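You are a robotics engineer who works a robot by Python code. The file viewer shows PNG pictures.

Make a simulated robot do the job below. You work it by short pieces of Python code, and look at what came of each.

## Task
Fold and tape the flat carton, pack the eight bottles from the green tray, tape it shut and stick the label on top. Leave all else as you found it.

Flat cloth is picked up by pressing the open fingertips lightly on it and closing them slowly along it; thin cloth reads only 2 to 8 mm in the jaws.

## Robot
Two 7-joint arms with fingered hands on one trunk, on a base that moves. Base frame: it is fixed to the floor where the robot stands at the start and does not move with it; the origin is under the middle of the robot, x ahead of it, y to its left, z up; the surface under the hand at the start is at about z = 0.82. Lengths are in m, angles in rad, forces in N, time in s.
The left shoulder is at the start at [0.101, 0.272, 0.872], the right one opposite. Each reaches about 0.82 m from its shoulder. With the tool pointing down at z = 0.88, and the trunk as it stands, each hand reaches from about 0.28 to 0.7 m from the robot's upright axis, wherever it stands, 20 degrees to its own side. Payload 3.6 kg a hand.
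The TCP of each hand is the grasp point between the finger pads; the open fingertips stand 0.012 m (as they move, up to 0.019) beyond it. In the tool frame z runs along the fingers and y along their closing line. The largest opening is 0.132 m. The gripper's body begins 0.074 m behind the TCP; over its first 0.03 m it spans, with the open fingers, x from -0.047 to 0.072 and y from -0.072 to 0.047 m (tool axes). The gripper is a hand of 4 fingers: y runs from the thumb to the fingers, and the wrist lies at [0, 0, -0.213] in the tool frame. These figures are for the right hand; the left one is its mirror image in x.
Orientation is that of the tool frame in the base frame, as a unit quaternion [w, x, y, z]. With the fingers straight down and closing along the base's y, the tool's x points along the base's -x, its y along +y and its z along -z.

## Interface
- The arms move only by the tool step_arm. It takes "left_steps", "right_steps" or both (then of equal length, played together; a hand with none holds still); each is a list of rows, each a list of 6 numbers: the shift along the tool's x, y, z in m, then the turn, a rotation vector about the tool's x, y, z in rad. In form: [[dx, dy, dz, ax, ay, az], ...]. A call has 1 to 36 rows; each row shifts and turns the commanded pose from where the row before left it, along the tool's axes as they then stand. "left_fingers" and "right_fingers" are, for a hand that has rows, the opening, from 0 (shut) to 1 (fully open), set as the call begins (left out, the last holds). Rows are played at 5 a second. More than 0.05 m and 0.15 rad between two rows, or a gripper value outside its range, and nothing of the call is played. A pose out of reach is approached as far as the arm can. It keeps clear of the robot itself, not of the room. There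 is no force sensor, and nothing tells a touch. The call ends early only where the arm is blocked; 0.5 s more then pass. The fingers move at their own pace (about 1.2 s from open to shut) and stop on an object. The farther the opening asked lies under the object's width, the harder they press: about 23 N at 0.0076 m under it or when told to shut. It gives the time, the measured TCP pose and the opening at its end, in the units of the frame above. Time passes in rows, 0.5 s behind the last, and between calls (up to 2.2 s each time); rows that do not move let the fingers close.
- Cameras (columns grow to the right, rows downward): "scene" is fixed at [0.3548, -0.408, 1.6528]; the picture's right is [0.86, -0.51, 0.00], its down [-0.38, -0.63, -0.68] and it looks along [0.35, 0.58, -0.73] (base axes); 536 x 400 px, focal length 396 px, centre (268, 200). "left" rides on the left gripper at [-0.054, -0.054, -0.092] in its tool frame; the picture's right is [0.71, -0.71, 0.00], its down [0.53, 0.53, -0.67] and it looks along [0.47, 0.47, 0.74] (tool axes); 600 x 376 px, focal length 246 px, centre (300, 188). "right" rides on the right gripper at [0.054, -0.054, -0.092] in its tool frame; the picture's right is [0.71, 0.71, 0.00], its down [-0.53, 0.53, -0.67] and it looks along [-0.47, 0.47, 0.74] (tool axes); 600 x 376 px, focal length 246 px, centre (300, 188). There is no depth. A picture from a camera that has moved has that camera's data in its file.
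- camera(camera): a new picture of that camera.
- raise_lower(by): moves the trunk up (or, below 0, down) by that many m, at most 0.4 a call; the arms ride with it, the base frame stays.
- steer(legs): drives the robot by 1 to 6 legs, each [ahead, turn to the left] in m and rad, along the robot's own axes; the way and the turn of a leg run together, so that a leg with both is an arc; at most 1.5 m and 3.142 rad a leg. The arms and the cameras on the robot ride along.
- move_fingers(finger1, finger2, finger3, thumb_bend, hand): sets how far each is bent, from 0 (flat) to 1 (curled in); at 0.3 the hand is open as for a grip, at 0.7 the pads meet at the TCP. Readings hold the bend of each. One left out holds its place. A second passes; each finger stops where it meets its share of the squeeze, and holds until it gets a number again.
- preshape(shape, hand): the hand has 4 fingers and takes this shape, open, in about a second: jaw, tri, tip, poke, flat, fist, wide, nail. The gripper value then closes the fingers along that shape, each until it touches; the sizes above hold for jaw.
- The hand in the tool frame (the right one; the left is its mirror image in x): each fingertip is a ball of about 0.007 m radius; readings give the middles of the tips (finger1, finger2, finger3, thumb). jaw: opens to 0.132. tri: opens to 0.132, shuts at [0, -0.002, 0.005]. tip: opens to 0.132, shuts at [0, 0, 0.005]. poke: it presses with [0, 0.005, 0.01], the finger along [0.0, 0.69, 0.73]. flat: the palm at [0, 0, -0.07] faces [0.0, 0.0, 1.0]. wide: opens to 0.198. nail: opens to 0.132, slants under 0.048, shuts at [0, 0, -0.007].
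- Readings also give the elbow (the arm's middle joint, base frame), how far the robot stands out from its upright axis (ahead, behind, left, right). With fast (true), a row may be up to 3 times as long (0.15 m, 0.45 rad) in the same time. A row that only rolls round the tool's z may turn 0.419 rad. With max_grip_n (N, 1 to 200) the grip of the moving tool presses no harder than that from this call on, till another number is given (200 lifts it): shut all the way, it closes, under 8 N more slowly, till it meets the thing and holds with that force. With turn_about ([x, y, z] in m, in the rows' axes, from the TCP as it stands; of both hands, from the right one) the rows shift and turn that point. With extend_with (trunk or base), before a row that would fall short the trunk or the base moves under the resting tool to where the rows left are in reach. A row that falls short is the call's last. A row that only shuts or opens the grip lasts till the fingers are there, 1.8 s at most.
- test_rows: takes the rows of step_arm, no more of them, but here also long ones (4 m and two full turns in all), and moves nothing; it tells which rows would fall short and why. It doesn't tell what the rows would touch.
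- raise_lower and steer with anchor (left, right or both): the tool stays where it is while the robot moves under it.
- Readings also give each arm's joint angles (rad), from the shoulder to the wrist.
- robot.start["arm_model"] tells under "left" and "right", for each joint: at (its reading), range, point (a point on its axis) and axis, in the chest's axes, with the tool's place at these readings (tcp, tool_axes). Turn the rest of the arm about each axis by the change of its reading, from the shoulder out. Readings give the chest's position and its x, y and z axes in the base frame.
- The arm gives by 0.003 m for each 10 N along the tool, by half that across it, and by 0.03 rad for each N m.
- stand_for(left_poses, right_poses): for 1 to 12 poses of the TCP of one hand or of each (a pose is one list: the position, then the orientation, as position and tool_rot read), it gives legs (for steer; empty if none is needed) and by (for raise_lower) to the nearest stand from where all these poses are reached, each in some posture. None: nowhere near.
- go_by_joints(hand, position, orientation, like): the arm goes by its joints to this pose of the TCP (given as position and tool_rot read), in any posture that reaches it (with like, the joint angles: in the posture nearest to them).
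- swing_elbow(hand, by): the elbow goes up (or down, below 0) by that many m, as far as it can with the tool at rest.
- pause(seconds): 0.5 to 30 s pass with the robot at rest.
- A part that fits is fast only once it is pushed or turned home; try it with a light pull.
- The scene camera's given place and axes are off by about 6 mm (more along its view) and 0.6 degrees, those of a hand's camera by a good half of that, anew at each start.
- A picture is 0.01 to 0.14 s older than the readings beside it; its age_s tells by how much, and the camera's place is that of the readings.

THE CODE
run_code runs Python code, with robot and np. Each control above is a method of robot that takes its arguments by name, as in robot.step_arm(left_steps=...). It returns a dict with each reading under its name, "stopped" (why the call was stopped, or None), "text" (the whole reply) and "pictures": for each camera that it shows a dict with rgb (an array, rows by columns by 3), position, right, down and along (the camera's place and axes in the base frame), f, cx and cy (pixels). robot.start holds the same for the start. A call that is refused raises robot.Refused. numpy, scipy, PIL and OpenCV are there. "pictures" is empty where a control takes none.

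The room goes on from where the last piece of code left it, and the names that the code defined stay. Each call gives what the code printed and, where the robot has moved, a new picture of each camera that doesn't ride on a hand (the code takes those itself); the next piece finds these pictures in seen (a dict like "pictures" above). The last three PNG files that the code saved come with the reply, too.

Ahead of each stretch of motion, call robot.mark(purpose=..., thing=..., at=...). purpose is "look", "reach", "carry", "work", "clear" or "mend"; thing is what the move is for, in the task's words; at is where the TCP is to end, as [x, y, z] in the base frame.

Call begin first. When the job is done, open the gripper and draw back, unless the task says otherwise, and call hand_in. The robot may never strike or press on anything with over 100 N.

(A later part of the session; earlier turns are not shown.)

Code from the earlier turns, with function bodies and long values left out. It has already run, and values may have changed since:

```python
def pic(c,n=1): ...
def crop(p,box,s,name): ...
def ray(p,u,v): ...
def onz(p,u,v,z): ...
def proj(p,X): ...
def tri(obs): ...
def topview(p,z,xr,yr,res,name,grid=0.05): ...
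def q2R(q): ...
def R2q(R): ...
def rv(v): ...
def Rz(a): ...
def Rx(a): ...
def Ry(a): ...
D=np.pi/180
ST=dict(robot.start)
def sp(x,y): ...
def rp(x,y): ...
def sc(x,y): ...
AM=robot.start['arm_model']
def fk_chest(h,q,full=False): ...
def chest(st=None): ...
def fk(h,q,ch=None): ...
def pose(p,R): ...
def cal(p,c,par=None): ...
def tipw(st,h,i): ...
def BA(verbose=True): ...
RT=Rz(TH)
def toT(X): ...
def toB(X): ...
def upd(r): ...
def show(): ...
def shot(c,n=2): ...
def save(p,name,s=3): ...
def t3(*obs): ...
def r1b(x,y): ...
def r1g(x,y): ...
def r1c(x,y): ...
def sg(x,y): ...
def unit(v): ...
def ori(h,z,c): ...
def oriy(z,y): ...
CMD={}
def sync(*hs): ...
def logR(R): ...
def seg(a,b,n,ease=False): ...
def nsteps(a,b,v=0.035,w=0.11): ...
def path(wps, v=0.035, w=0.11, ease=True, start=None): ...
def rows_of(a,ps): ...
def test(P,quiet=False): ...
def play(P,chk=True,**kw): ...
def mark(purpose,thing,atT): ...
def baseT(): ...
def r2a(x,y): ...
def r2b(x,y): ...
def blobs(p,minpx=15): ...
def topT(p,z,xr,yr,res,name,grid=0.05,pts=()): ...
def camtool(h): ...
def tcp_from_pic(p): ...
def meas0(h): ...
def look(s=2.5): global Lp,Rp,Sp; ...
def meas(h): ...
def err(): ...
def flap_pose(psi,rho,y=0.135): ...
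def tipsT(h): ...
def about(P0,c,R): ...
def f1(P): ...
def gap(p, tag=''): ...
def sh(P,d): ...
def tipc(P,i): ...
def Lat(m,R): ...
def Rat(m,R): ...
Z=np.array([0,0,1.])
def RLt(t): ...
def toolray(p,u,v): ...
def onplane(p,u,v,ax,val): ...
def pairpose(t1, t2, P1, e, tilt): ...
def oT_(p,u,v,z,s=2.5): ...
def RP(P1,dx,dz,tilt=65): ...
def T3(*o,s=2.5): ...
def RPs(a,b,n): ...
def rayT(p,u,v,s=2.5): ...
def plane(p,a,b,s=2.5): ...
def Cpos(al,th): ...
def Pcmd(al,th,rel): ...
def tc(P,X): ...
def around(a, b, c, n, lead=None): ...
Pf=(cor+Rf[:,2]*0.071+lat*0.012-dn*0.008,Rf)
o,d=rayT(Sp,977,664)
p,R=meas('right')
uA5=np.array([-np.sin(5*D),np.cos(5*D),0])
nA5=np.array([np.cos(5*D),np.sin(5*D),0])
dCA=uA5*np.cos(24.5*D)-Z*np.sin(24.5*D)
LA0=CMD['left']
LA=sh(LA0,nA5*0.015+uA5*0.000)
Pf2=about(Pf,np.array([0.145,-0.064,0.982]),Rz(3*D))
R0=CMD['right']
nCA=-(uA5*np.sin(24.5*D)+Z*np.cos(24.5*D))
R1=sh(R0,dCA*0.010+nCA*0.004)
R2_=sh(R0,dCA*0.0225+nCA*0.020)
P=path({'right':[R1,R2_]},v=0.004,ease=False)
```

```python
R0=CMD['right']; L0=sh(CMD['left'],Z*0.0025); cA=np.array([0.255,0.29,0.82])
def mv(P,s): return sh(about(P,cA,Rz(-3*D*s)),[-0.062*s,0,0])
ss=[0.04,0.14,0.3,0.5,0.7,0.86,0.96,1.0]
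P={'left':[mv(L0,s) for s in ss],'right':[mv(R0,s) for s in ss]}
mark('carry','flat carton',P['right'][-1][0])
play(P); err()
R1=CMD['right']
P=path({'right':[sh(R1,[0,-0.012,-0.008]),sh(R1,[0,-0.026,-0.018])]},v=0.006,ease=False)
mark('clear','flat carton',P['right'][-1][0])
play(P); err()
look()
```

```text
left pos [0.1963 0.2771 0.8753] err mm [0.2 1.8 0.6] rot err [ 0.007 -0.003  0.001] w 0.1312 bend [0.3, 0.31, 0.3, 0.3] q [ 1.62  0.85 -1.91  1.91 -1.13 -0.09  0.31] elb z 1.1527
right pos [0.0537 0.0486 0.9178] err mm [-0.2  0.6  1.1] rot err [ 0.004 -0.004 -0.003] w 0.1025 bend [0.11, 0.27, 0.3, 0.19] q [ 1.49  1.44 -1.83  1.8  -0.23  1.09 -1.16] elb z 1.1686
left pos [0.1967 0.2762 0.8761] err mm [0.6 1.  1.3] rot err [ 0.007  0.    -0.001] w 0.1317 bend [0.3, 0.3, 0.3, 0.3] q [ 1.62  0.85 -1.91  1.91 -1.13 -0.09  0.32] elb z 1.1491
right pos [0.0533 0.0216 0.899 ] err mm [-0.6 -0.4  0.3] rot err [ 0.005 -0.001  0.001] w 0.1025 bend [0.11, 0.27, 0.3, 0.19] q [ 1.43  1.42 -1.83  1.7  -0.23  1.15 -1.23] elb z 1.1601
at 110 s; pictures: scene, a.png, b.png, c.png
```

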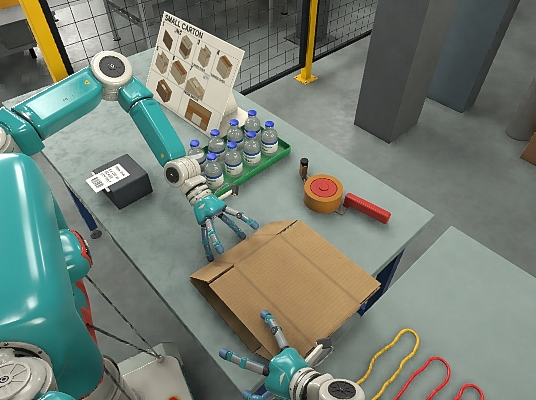

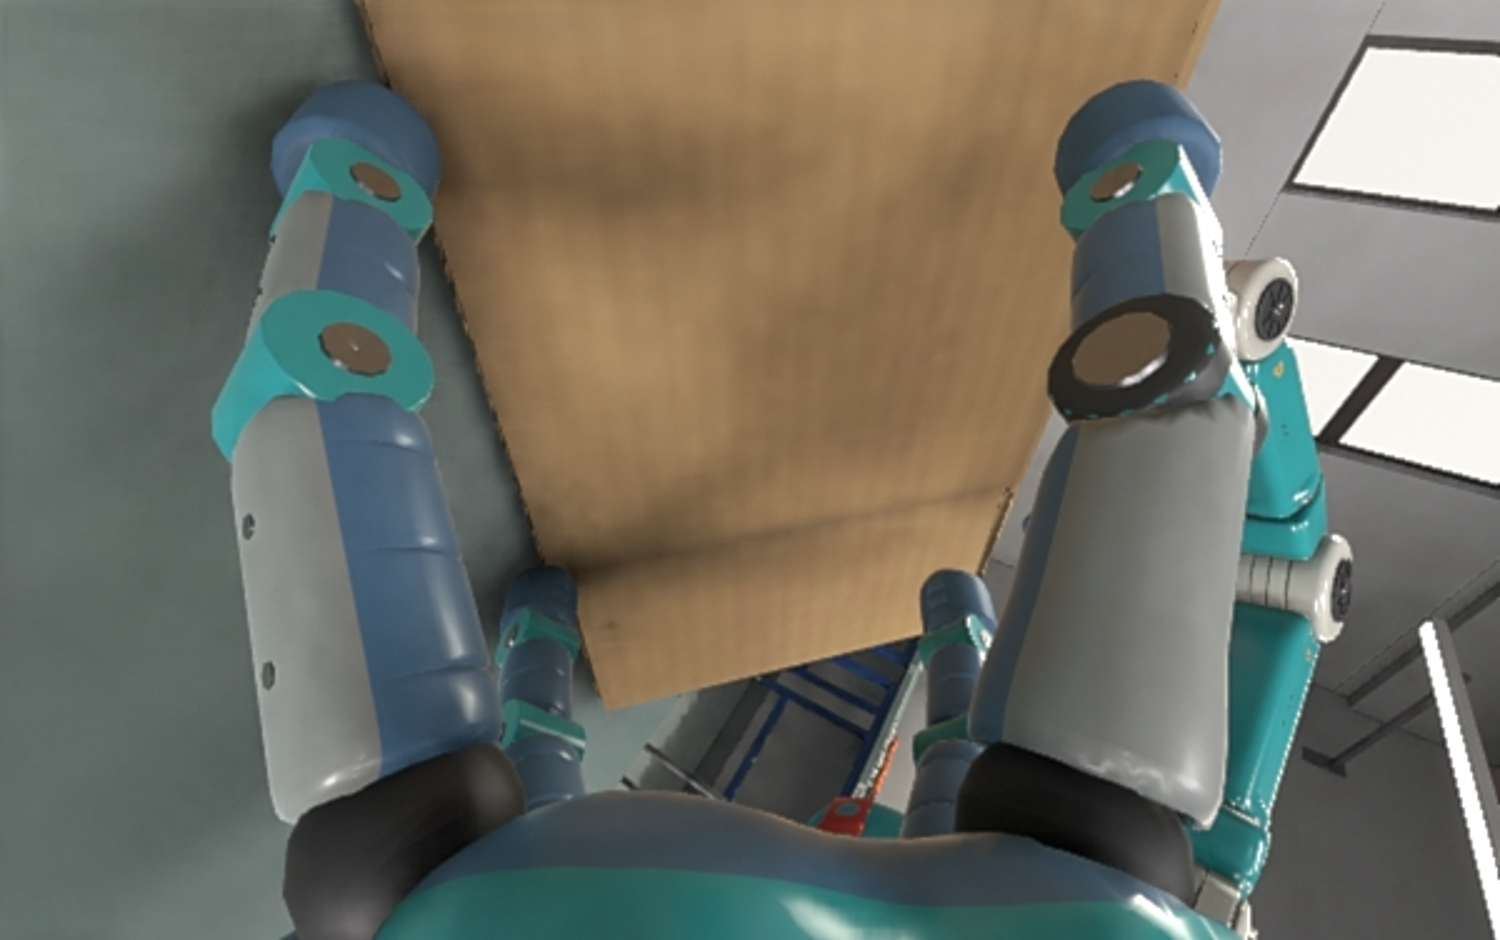

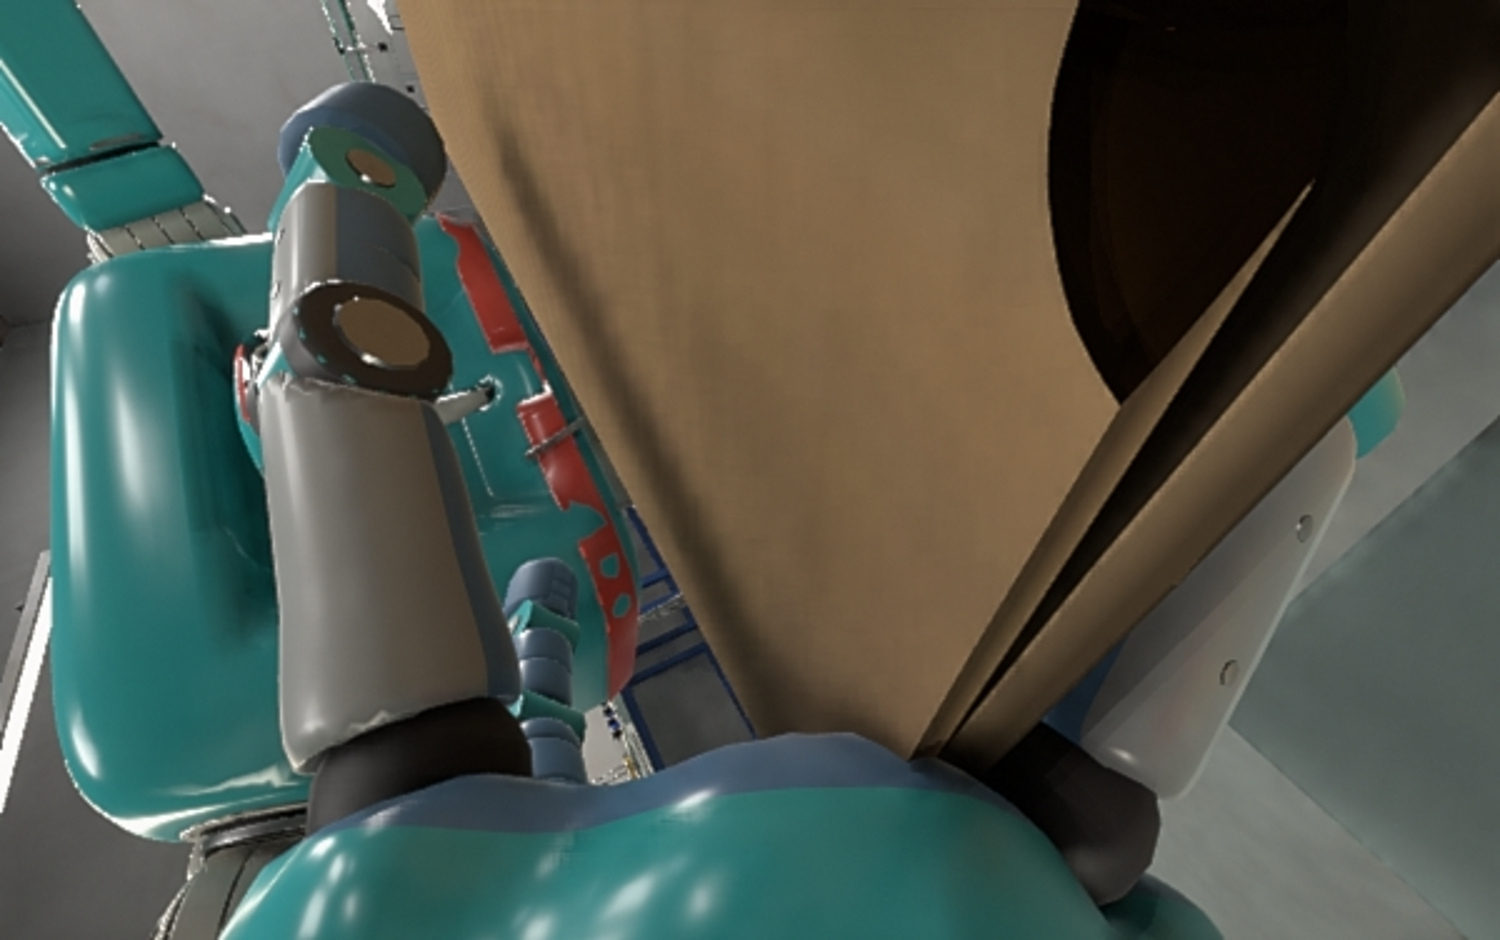

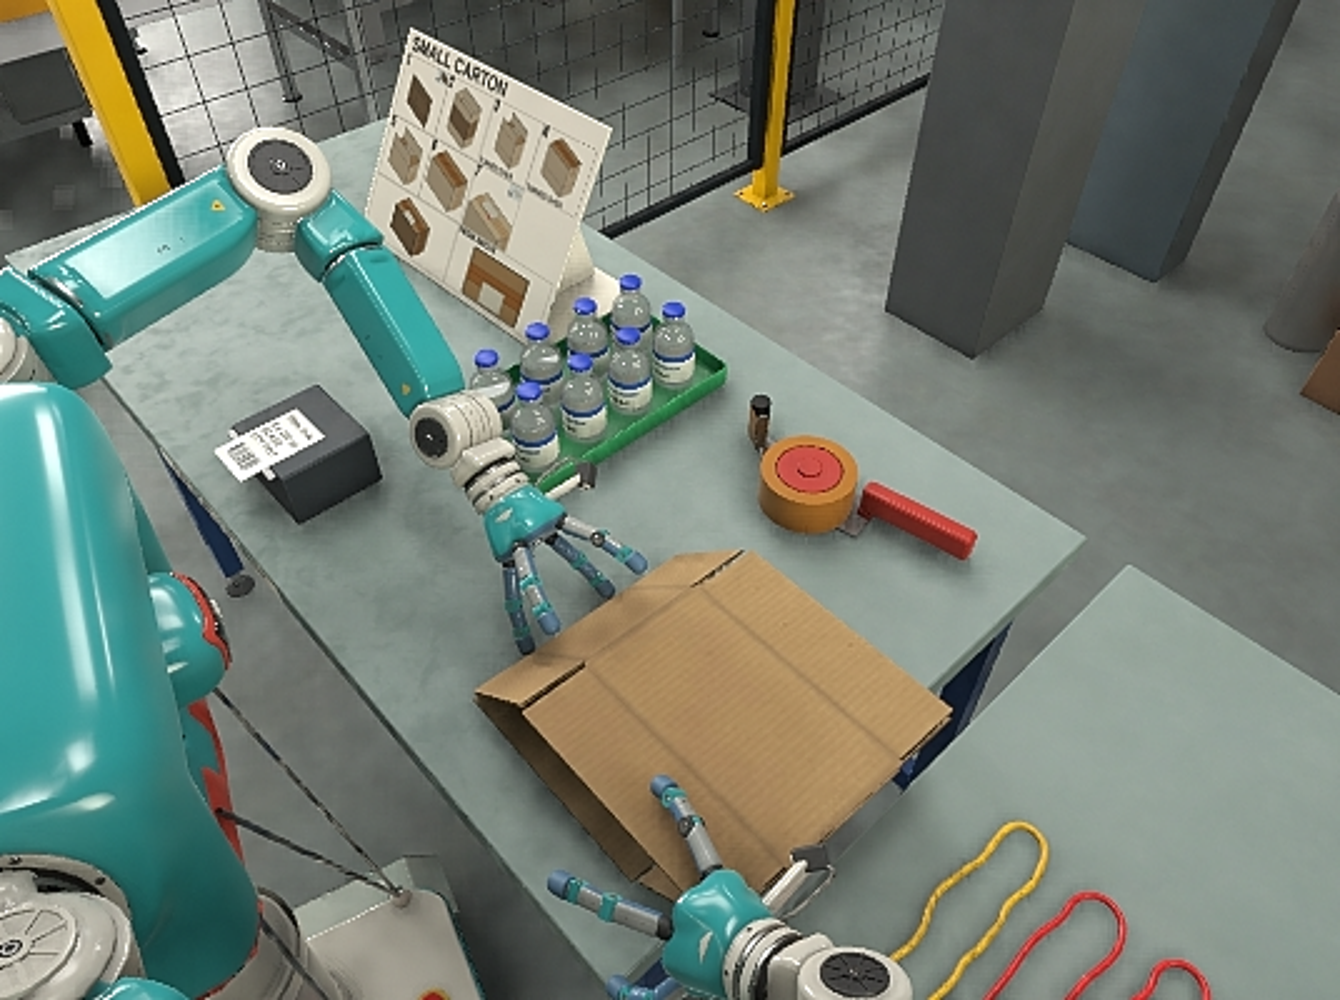

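```python
print('slot in',T3((Sp,585,663),(Lp,1011,489)))
print('A corner',oT_(Sp,477,693,0.8245),oT_(Lp,607,710,0.825))
print('D corner',oT_(Sp,632,880,0.8225))
for uv in [(585,663),(694,584),(745,550),(522,710),(953,710),(903,762)]:
    o,d=rayT(Sp,*uv); print(uv,[np.round(o+d*(z-o[2])/d[2],4)[:2] for z in (0.90,0.91,0.92)])
p,R=meas('right'); print('palm',p-R[:,2]*0.074); print(np.round(tipsT('left')[:2],4)); print(np.round(tipsT('right'),4))
crop(Sp,(180,210,400,400),6,'a.png')
```

```text
slot in (array([0.1405, 0.1943, 0.9209]), [[0.1, -0.0], [-0.1, 0.3]])
A corner [0.0785 0.292  0.8245] [0.0672 0.2896 0.825 ]
D corner [0.0692 0.0546 0.8225]
(585, 663) [array([0.1482, 0.2062]), array([0.1444, 0.2006]), array([0.1406, 0.195 ])]
(694, 584) [array([0.2827, 0.2051]), array([0.2771, 0.1996]), array([0.2715, 0.194 ])]
(745, 550) [array([0.3496, 0.2019]), array([0.3431, 0.1964]), array([0.3366, 0.1909])]
(522, 710) [array([0.0774, 0.2056]), array([0.0745, 0.2001]), array([0.0717, 0.1945])]
(953, 710) [array([ 0.3526, -0.047 ]), array([ 0.346 , -0.0492]), array([ 0.3395, -0.0514])]
(903, 762) [array([ 0.2811, -0.0486]), array([ 0.2755, -0.0508]), array([ 0.2699, -0.0529])]
palm [ 0.0567 -0.0426  0.9357]
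[[0.2488 0.2983 0.8296]
 [0.146  0.2977 0.829 ]]
[[ 0.1203 -0.0141  0.8459]
 [ 0.0014 -0.0098  0.8527]
 [ 0.0003  0.049   0.9404]
 [ 0.102   0.0536  0.9413]]
at 110 s; pictures: a.png
```

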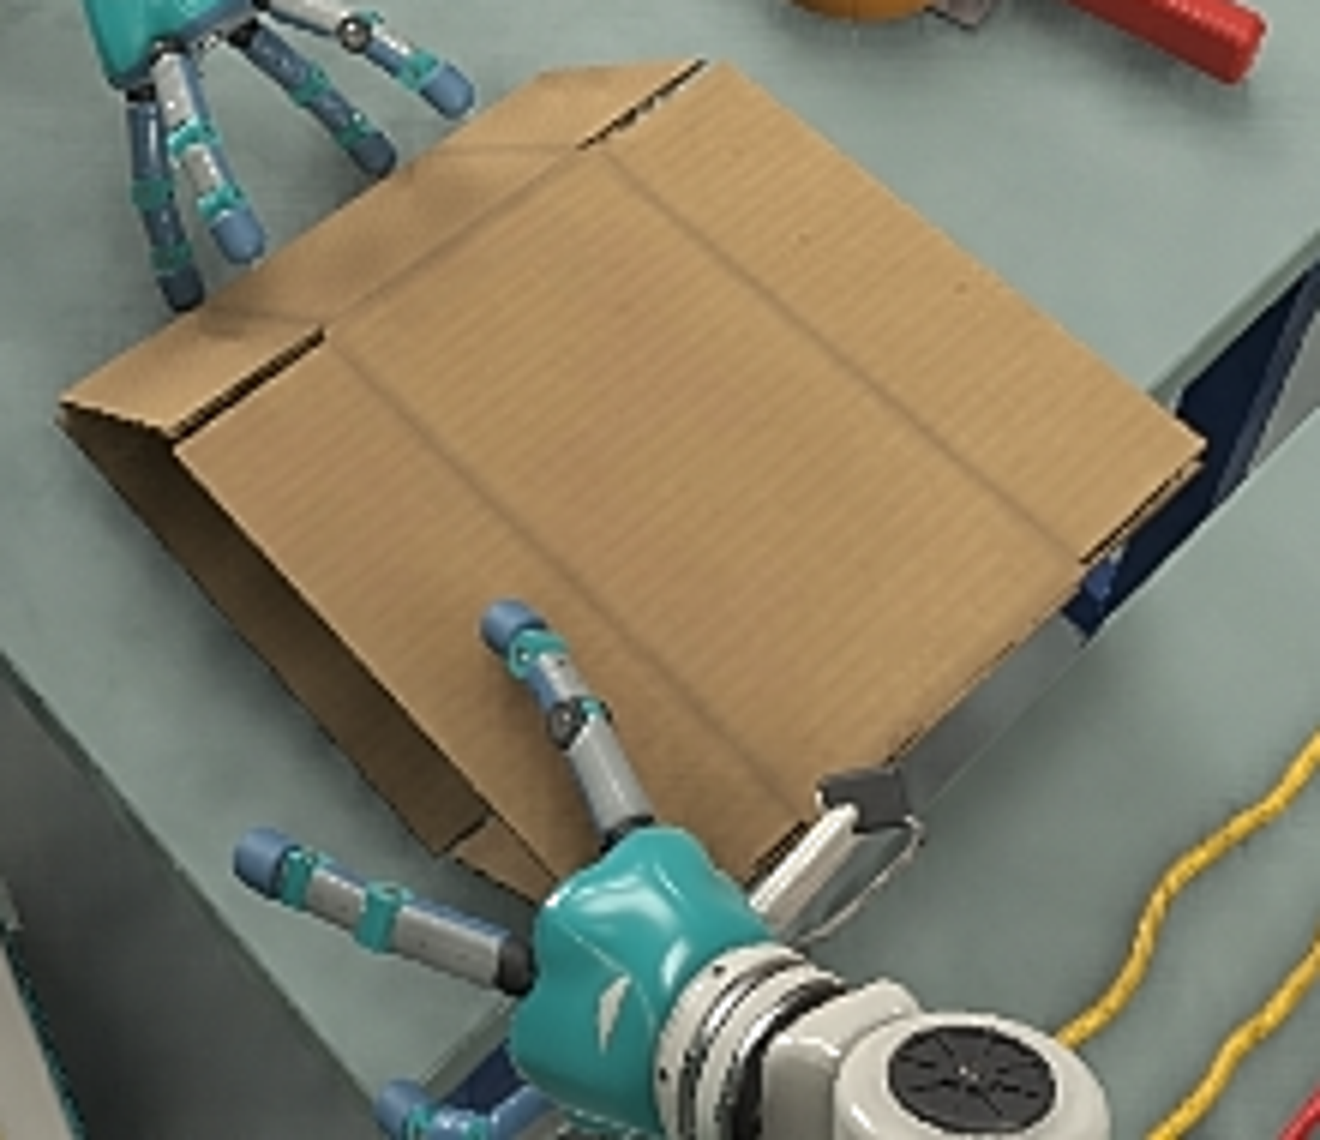

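```python
RLh=lambda t: ori('left',[0,-np.sin(t*D),-np.cos(t*D)],[1,0,0])
mL=np.array([0.2,0.2995,0.8295]); LB=Lat(mL,RLh(85)); print(LB[0],'wrist',LB[0]-0.213*LB[1][:,2])
RRh=lambda p: ori('right',[0,np.cos(p*D),-np.sin(p*D)],[1,0,0])
R1=CMD['right']
Lr=[Lat(mL,RLh(t)) for t in np.linspace(60,85,6)[1:]]
Rr=seg(R1,(np.array([0.06,-0.10,0.906]),RRh(26)),5,True)
P={'left':Lr,'right':Rr}; test(P)
Rc=(np.array([0.205,-0.085,0.922]),RRh(21))
print(robot.test_rows(right_steps=rows_of(CMD['right'],Rr+seg(Rr[-1],Rc,5)))['text'])
```

```text
[0.1993 0.3    0.8812] wrist [0.1993 0.5122 0.8997]
5 rows; every row is in reach
left fingertips at the last pose, as now bent (base frame): [[0.638, 0.172, 0.83], [0.538, 0.15, 0.83], [0.539, 0.142, 0.932], [0.64, 0.163, 0.932]]
right fingertips at the last pose, as now bent (base frame): [[0.602, -0.278, 0.851], [0.484, -0.293, 0.859], [0.475, -0.241, 0.951], [0.576, -0.221, 0.95]]
right hand would fall short: row 10 (row 10: joint 6 at its end (1 is at the shoulder); short by 0.028 m and 0.017 rad; the last pose is in reach with the trunk moved by -0.1 m; with extend_with the robot looks for a place from which the rows are in reach)
right fingertips at the last pose, as now bent (base frame): [[0.74, -0.23, 0.864], [0.622, -0.245, 0.873], [0.615, -0.201, 0.969], [0.716, -0.181, 0.968]]
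at 110 s; pictures: scene
```

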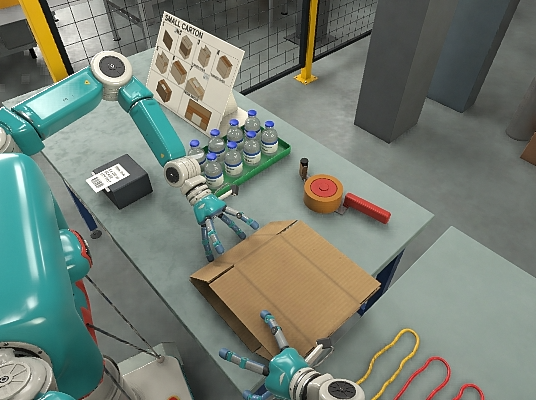

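```python
def PB(P): return [float(x) for x in list(toB(P[0]))+list(R2q(RT@P[1]))]
rp_=[Rc,(np.array([0.205,0.04,0.89]),RRh(0)),(np.array([0.205,0.04,0.98]),Ry(90*D)@RRh(0)),(np.array([0.205,0.09,0.96]),RRh(50))]
lp_=[LB,(np.array([0.205,0.30,0.89]),RLh(90)),(np.array([0.205,0.30,0.98]),Ry(90*D)@RLh(90)),(np.array([0.205,0.30,0.89]),RLh(90))]
r=robot.stand_for(left_poses=[PB(p) for p in lp_],right_poses=[PB(p) for p in rp_]); print(r['text'])
```

```text
legs: [[0.0, -1.107], [0.1677, 0.0], [0.0, 1.107]]
by: -0.1
at 110 s; pictures: scene
```

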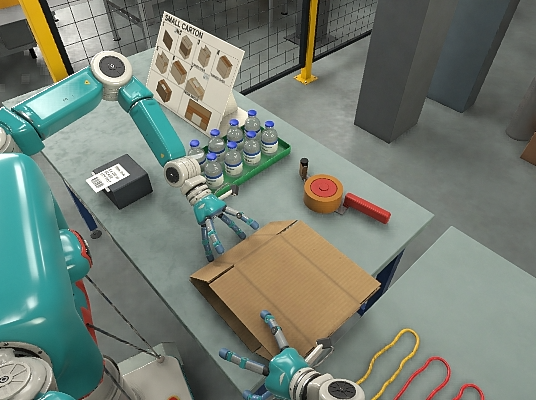

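```python
from scipy.optimize import least_squares
print(robot.start['chest position'],robot.start['chest axes'],robot.start['robot x, y, heading'],robot.start['trunk travel left (down, up)'])
c,C=chest(); b,hd=baseT(); print(Rz(-hd)@(c-np.array([*b,0])),Rz(-hd)@C)
```

```text
[0.0608, -0.0006, 0.8476] [[0.9594, 0.0, -0.282], [0.0, 1.0, 0.0], [0.282, 0.0, 0.9594]] [-0.0033, 0.0011, -0.0] [-0.125, 0.551]
[ 0.4361 -0.1206  1.0984] [[ 0.9777 -0.2042  0.048 ]
 [ 0.204   0.9789  0.0101]
 [-0.049  -0.0001  0.9988]]
at 110 s; pictures: none, as the robot has not moved
```

```python
def chestT(b,hd,h):
    x=np.interp(h,[-0.125,0,0.25,0.55],[0.09,0.064,0.0097,0.0]); pt=np.interp(h,[-0.125,0,0.25,0.55],[23,16.4,2.8,0])*D
    R=Rz(hd*D); return np.array([b[0],b[1],0.8476+h])+R@np.array([x,0,0]),R@Ry(pt)
def fkT(h,q,ch):
    p,R,pts,axs=fk_chest(h,q,True); c,C=ch; return c+C@p,C@R,c+pts@C.T
def ik(h,P,ch,q0=None,wm=0.02):
    rg=np.array(AM[h]['range']); q0=np.array(ST[h+'_joint angles'] if q0 is None else q0); mid=rg.mean(1); hw=(rg[:,1]-rg[:,0])/2
    def f(q):
        p,R,_=fkT(h,q,ch); return np.concatenate([(p-P[0])*10,logR(R@P[1].T)*2,0.003*(q-q0),wm*((q-mid)/hw)**4])
    s=least_squares(f,np.clip(q0,rg[:,0]+0.02,rg[:,1]-0.02),bounds=(rg[:,0]+0.01,rg[:,1]-0.01),max_nfev=60)
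    p,R,pts=fkT(h,s.x,ch); return s.x,np.linalg.norm(p-P[0]),np.min(hw-abs(s.x-mid)),pts
def chk(h,Ps,b,hd,ht,q0=None,pr=True):
    ch=chestT(b,hd,ht); q=q0; out_=[]
    for P in Ps:
        q,e,m,pts=ik(h,P,ch,q); out_.append((q,e,m,pts))
        if pr: print('  ',h[0],np.round(P[0],3),'q',np.round(q,2),'err %.3f marg %.2f'%(e,m),'elbow',np.round(pts[3],2))
    return out_
print(np.round(fkT('right',ST['right_joint angles'],chestT((-0.2455,0.386),-15,0.25))[0],4),meas('right')[0])
for b,hd,ht in [((-0.191,0.379),0,0.25),((-0.191,0.379),0,0.15),((-0.191,0.379),10,0.2)]:
    print(b,hd,ht); chk('right',rp_,b,hd,ht); chk('left',lp_,b,hd,ht)
```

```text
[0.0516 0.0212 0.8983] [0.0533 0.0216 0.899 ]
(-0.191, 0.379) 0 0.25
   r [ 0.205 -0.085  0.922] q [ 0.95  1.56 -1.42  1.19 -0.1   1.6  -1.31] err 0.000 marg 0.41 elbow [-0.04 -0.2   1.12]
   r [0.205 0.04  0.89 ] q [ 0.64  1.36 -1.12  1.42  0.05  1.41 -1.36] err 0.000 marg 0.60 elbow [-0.04 -0.19  1.05]
   r [0.205 0.04  0.98 ] q [ 0.74  1.55 -1.1   1.59  0.14  1.37  0.33] err 0.000 marg 0.63 elbow [-0.06 -0.2   1.1 ]
   r [0.205 0.09  0.96 ] q [ 1.04  1.6  -0.99  1.98 -0.84  1.09 -0.34] err 0.000 marg 0.54 elbow [-0.04 -0.19  1.15]
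   l [0.199 0.3   0.881] q [ 1.4   0.63 -1.84  1.76 -1.97 -0.5   0.91] err 0.000 marg 0.72 elbow [0.15 0.75 1.07]
   l [0.205 0.3   0.89 ] q [ 1.37  0.62 -1.82  1.72 -2.01 -0.59  0.94] err 0.000 marg 0.74 elbow [0.15 0.75 1.05]
   l [0.205 0.3   0.98 ] q [ 1.62  0.72 -1.86  1.89 -1.79 -0.58  2.48] err 0.000 marg 0.52 elbow [0.16 0.75 1.14]
   l [0.205 0.3   0.89 ] q [ 1.36  0.62 -1.81  1.72 -2.03 -0.58  0.95] err 0.000 marg 0.75 elbow [0.15 0.75 1.05]
(-0.191, 0.379) 0 0.15
   r [ 0.205 -0.085  0.922] q [ 1.16  1.8  -1.37  1.36 -0.07  1.65 -1.14] err 0.000 marg 0.36 elbow [-0.06 -0.2   1.07]
   r [0.205 0.04  0.89 ] q [ 0.78  1.66 -1.09  1.69  0.19  1.36 -1.29] err 0.000 marg 0.64 elbow [-0.05 -0.2   1.03]
   r [0.205 0.04  0.98 ] q [ 0.82  1.8  -0.95  1.76  0.26  1.37  0.46] err 0.000 marg 0.64 elbow [-0.07 -0.2   1.07]
   r [0.205 0.09  0.96 ] q [ 1.27  1.74 -0.86  1.99 -0.69  1.26 -0.22] err 0.000 marg 0.52 elbow [-0.04 -0.19  1.09]
   l [0.199 0.3   0.881] q [ 1.57  0.82 -1.64  2.03 -1.75 -0.28  0.8 ] err 0.000 marg 0.48 elbow [0.17 0.78 1.01]
   l [0.205 0.3   0.89 ] q [ 1.54  0.81 -1.63  2.   -1.83 -0.36  0.86] err 0.000 marg 0.51 elbow [0.17 0.78 1.  ]
   l [0.205 0.3   0.98 ] q [ 1.38  0.83 -1.15  2.07 -0.8   0.08  1.47] err 0.000 marg 0.44 elbow [0.16 0.8  0.97]
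   l [0.205 0.3   0.89 ] q [ 0.98  0.65 -0.95  1.99 -1.23  0.31 -0.02] err 0.000 marg 0.52 elbow [0.12 0.78 0.84]
(-0.191, 0.379) 10 0.2
   r [ 0.205 -0.085  0.922] q [ 0.79  1.95 -1.43  1.41  0.08  1.62 -1.44] err 0.000 marg 0.38 elbow [-0.02 -0.18  1.14]
   r [0.205 0.04  0.89 ] q [ 0.39  1.77 -1.06  1.69  0.31  1.42 -1.58] err 0.000 marg 0.58 elbow [-0.   -0.19  1.09]
   r [0.205 0.04  0.98 ] q [ 0.51  1.99 -1.08  1.81  0.42  1.46  0.1 ] err 0.000 marg 0.54 elbow [-0.03 -0.18  1.15]
   r [0.205 0.09  0.96 ] q [ 0.92  2.09 -0.91  2.14 -0.51  1.03 -0.53] err 0.000 marg 0.38 elbow [-0.05 -0.17  1.19]
   l [0.199 0.3   0.881] q [ 1.05  0.44 -1.14  1.7  -0.88  0.41 -0.43] err 0.000 marg 0.81 elbow [0.07 0.77 0.9 ]
   l [0.205 0.3   0.89 ] q [ 0.98  0.4  -1.06  1.66 -0.82  0.47 -0.55] err 0.000 marg 0.80 elbow [0.06 0.76 0.88]
   l [0.205 0.3   0.98 ] q [ 1.37  0.57 -1.28  1.79 -0.06  0.27  0.63] err 0.000 marg 0.72 elbow [0.1  0.78 1.  ]
   l [0.205 0.3   0.89 ] q [ 1.02  0.42 -1.1   1.66 -0.72  0.44 -0.62] err 0.000 marg 0.82 elbow [0.06 0.76 0.89]
at 110 s; pictures: none, as the robot has not moved
```

```python
def segd_box(a,b,lo,hi):
    X=a+np.linspace(0,1,30)[:,None]*(b-a); return np.min(np.linalg.norm(np.maximum(0,np.maximum(np.array(lo)-X,X-np.array(hi))),axis=1))
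OBS={'stand':([0.027,0.608,0.82],[0.167,0.72,0.895]),'bottles':([0.293,0.482,0.82],[0.567,0.613,0.933]),'tray':([0.265,0.46,0.82],[0.6,0.64,0.85]),'card':([0.4,0.65,0.82],[0.7,0.9,1.15]),'table':([0,-1,0.78],[0.7,1.3,0.82])}
def armpts(h):
    p,R,pts,_=fk(h,ST[h+'_joint angles']); return np.array([toT(x) for x in pts])
def clear(h,pts=None):
    pts=armpts(h) if pts is None else pts; el,wr=pts[3],pts[6]
    return {k:round(segd_box(el,wr,*v)-0.05,3) for k,v in OBS.items()}
mark('clear','flat carton',Rr[-1][0])
play(P); err(); print(clear('left'))
mark('reach','flat carton',Rc[0])
r=upd(robot.steer(legs=[[0.052,15*D]],anchor='both')); print(r['stopped']); err(); print(baseT()[0],baseT()[1]/D,clear('left'))
look()
```

```text
STOPPED stopped in row 5 (left hand): the arm was blocked; the commanded pose is now the measured one
time_s: 112.1
left_position: [0.5973, 0.1594, 0.8916]
left_tool_rot: [-0.172, -0.359, 0.68, -0.615]
left_grip_width: 0.1316
left_shape: jaw
left_bend: [0.3, 0.3, 0.3, 0.3]
left_fingertips: [[-0.0731, -0.0003, 0.0044], [0.0006, 0.0726, 0.005], [0.0728, -0.0002, 0.0055], [0.0004, -0.0735, 0.0047]]
left_joint angles: [0.792, 0.848, -1.011, 1.871, -1.075, 0.264, -0.265]
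left_elbow: [0.4082, 0.6124, 0.9587]
right_position: [0.5267, -0.2388, 0.9063]
right_tool_rot: [-0.461, 0.816, -0.242, -0.252]
right_grip_width: 0.1025
right_shape: fingers
right_bend: [0.11, 0.27, 0.3, 0.19]
right_fingertips: [[0.
Traceback (most recent call last):
  File "code87", line 10, in <module>
    play(P); err(); print(clear('left'))
    ~~~~^^^
  File "code12", line 55, in play
    print('STOPPED',r['stopped']); print(r['text'][:600]); raise RuntimeError('stopped')
                                                           ^^^^^^^^^^^^^^^^^^^^^^^^^^^^^
RuntimeError: stopped
at 112 s; pictures: scene
```

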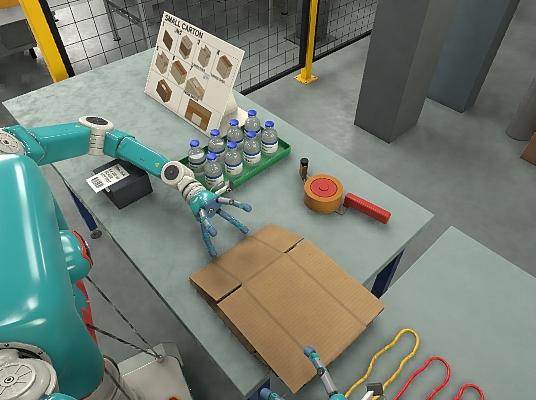

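```python
sync('left'); err(); print(clear('left')); print(np.round(armpts('left'),3)); print(np.round(tipsT('left'),4))
old=Sp; look()
crop(Sp,(60,110,220,240),8,'a.png'); crop(old,(60,110,220,240),8,'b.png')
```

```text
left pos [0.207  0.2949 0.892 ] err mm [0. 0. 0.] rot err [0. 0. 0.] w 0.1316 bend [0.3, 0.3, 0.3, 0.3] q [ 0.79  0.85 -1.01  1.87 -1.08  0.26 -0.26] elb z 0.9587
right pos [ 0.0577 -0.0809  0.9065] err mm [-2.3 19.1  0.5] rot err [-0.012  0.003  0.009] w 0.1025 bend [0.11, 0.27, 0.3, 0.19] q [ 1.35  1.41 -1.81  1.31 -0.16  1.5  -1.35] elb z 1.1425
{'stand': np.float64(-0.006), 'bottles': np.float64(0.044), 'tray': np.float64(0.044), 'card': np.float64(0.193), 'table': np.float64(0.051)}
[[-0.165  0.586  1.097]
 [-0.134  0.647  1.102]
 [-0.065  0.694  1.06 ]
 [ 0.111  0.778  0.957]
 [ 0.157  0.696  0.939]
 [ 0.203  0.505  0.931]
 [ 0.204  0.451  0.921]]
[[0.2602 0.3002 0.8419]
 [0.1565 0.2989 0.8397]
 [0.1545 0.2798 0.9404]
 [0.2575 0.281  0.9438]]
at 112 s; pictures: c.png, a.png, b.png
```

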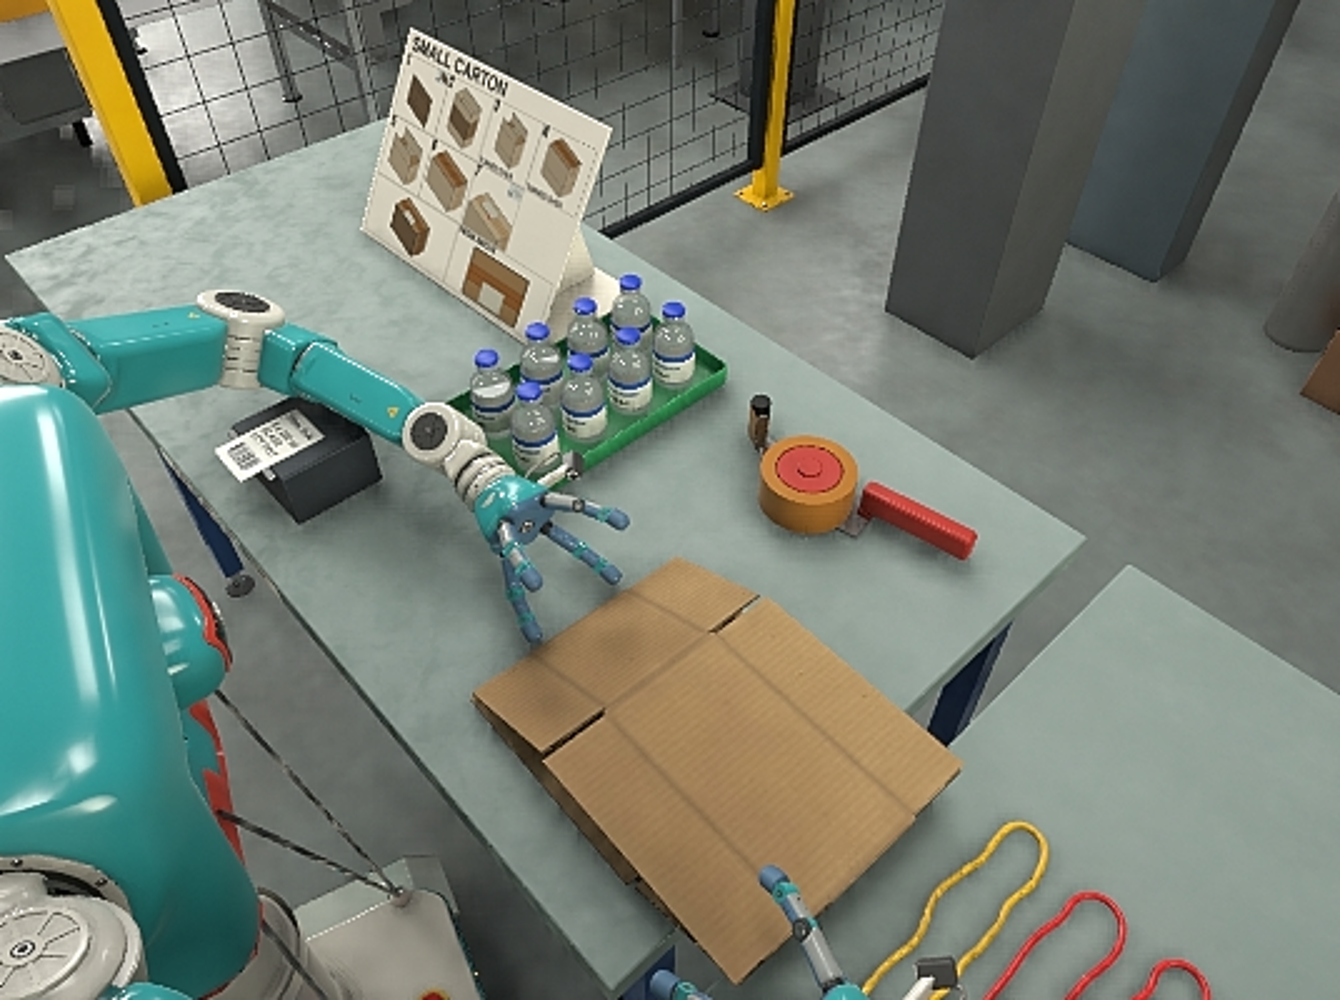

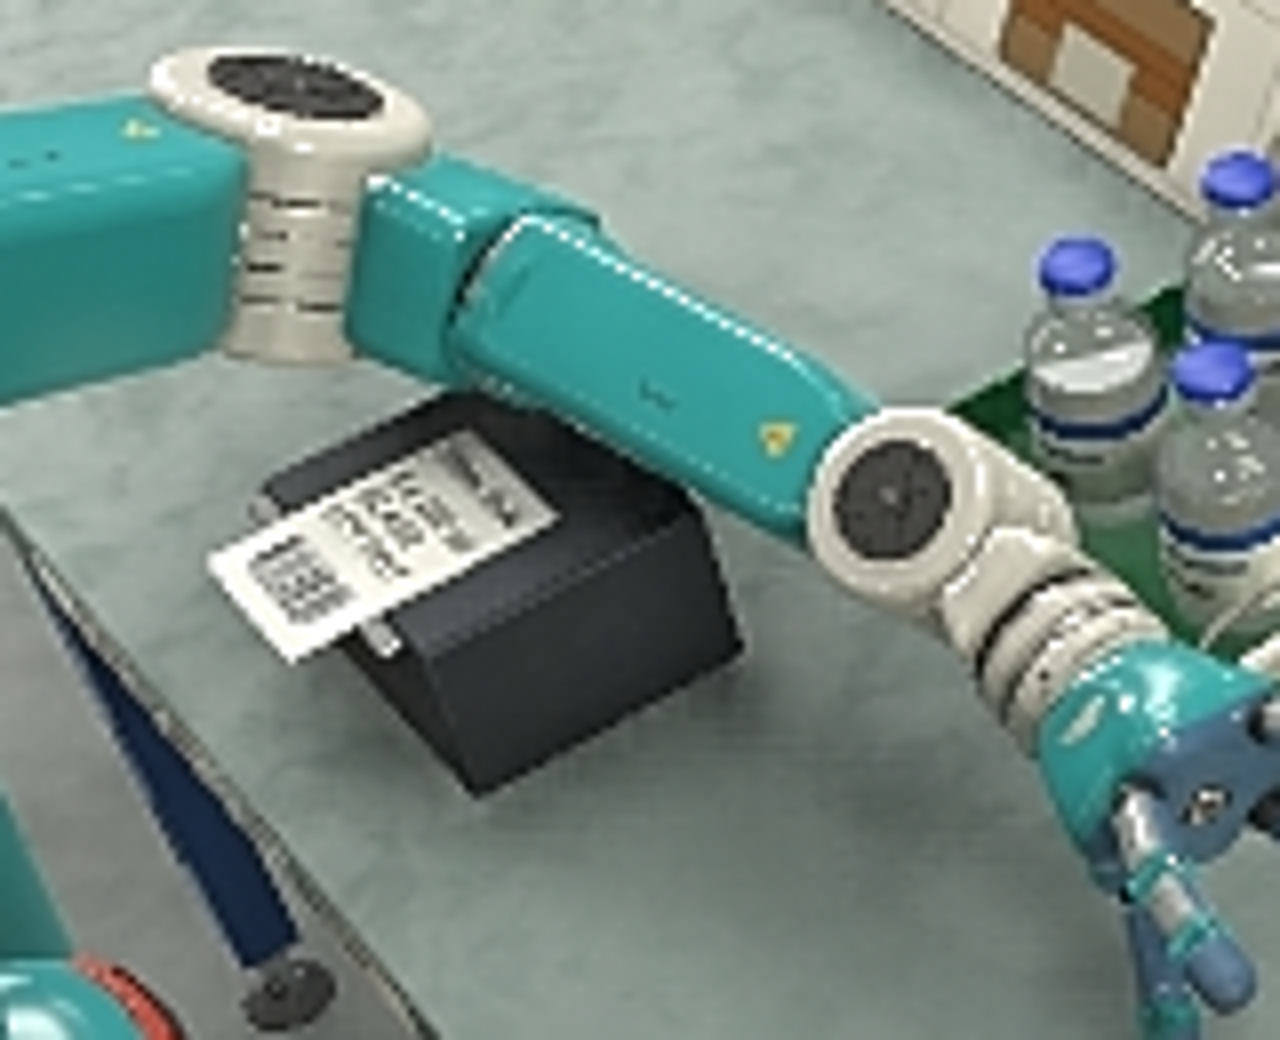

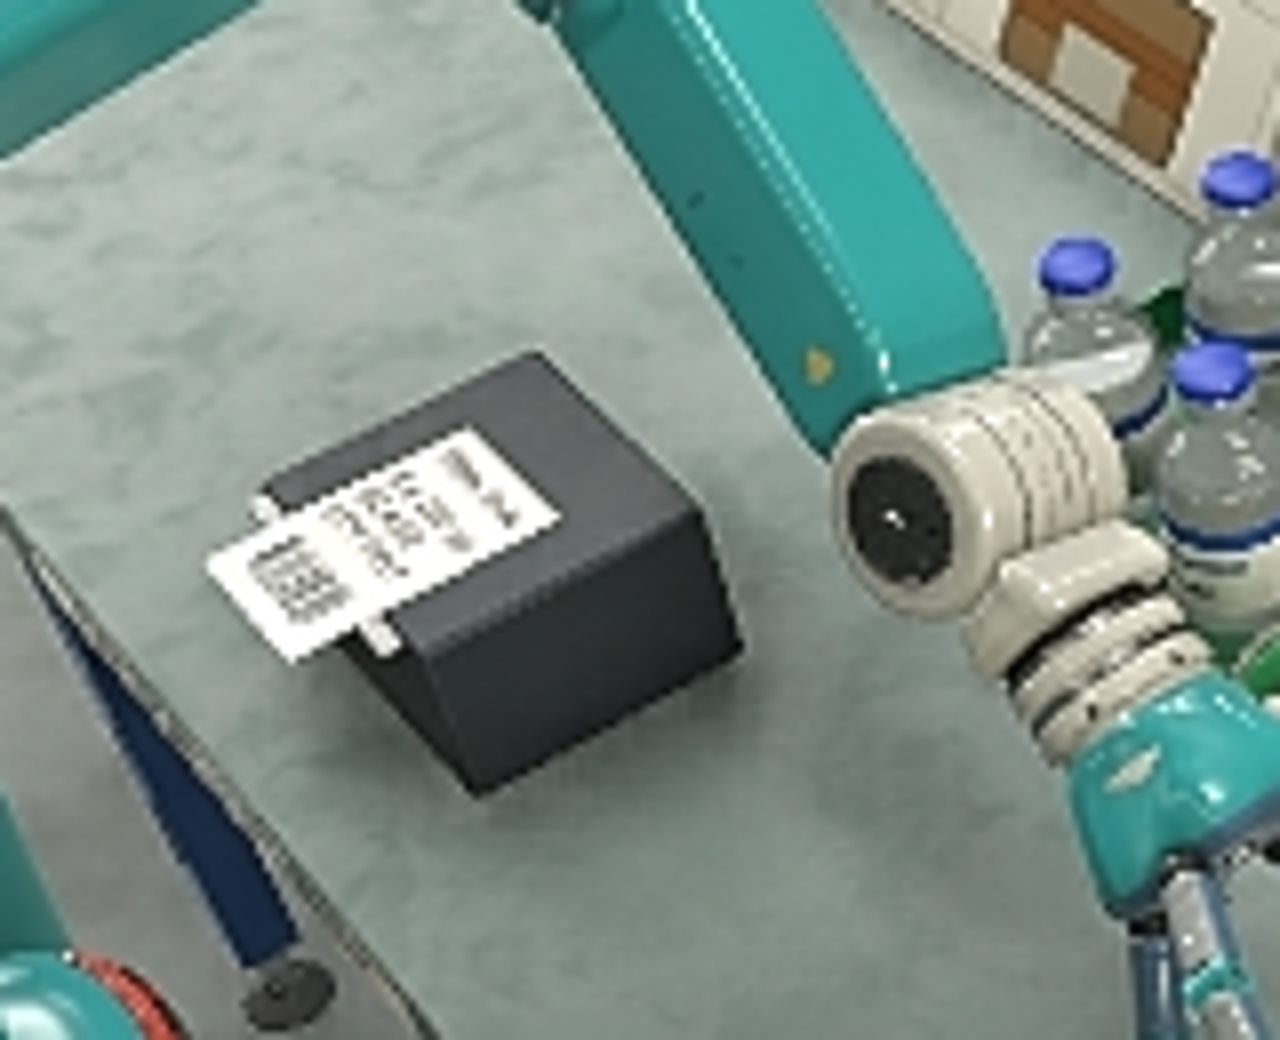

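```python
sync('right')
def thB(uv):
    # B slot inner end: intersect the scene ray with the circle of radius W about A (A at y'=yA)
    o,d=rayT(Sp,*uv); zs=np.linspace(0.83,0.96,1301); X=o+d*((zs-o[2])/d[2])[:,None]
    rr=np.hypot(X[:,1]-0.291,X[:,2]-0.824); i=np.argmin(abs(X[:,0]-0.1405)); return np.round(X[i],4),round(rr[i],4),np.arctan2(X[i,2]-0.826,0.291-X[i,1])/D
print(thB((604,712))); S1=Sp
mark('mend','label stand',CMD['left'][0])
r=upd(robot.swing_elbow(hand='left',by=0.17)); print(r['stopped'],ST['time_s']); err(); print(clear('left'))
look(); crop(Sp,(180,210,400,400),6,'a.png'); crop(S1,(180,210,400,400),6,'b.png')
```

```text
(array([0.1405, 0.1728, 0.8659]), np.float64(0.1254), np.float64(18.659739480947824))
None 114.9
left pos [0.207  0.2947 0.8915] err mm [ 0.  -0.2 -0.5] rot err [-0.001 -0.     0.   ] w 0.1316 bend [0.3, 0.3, 0.3, 0.3] q [ 1.24  0.95 -1.61  1.88  1.1   0.27 -2.2 ] elb z 1.0629
right pos [ 0.0581 -0.0811  0.9051] err mm [ 0.4 -0.2 -1.5] rot err [-0.     0.001  0.002] w 0.1025 bend [0.11, 0.27, 0.3, 0.19] q [ 1.35  1.4  -1.81  1.31 -0.16  1.5  -1.35] elb z 1.1425
{'stand': np.float64(0.044), 'bottles': np.float64(0.041), 'tray': np.float64(0.044), 'card': np.float64(0.172), 'table': np.float64(0.052)}
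at 115 s; pictures: scene, c.png, a.png, b.png
```

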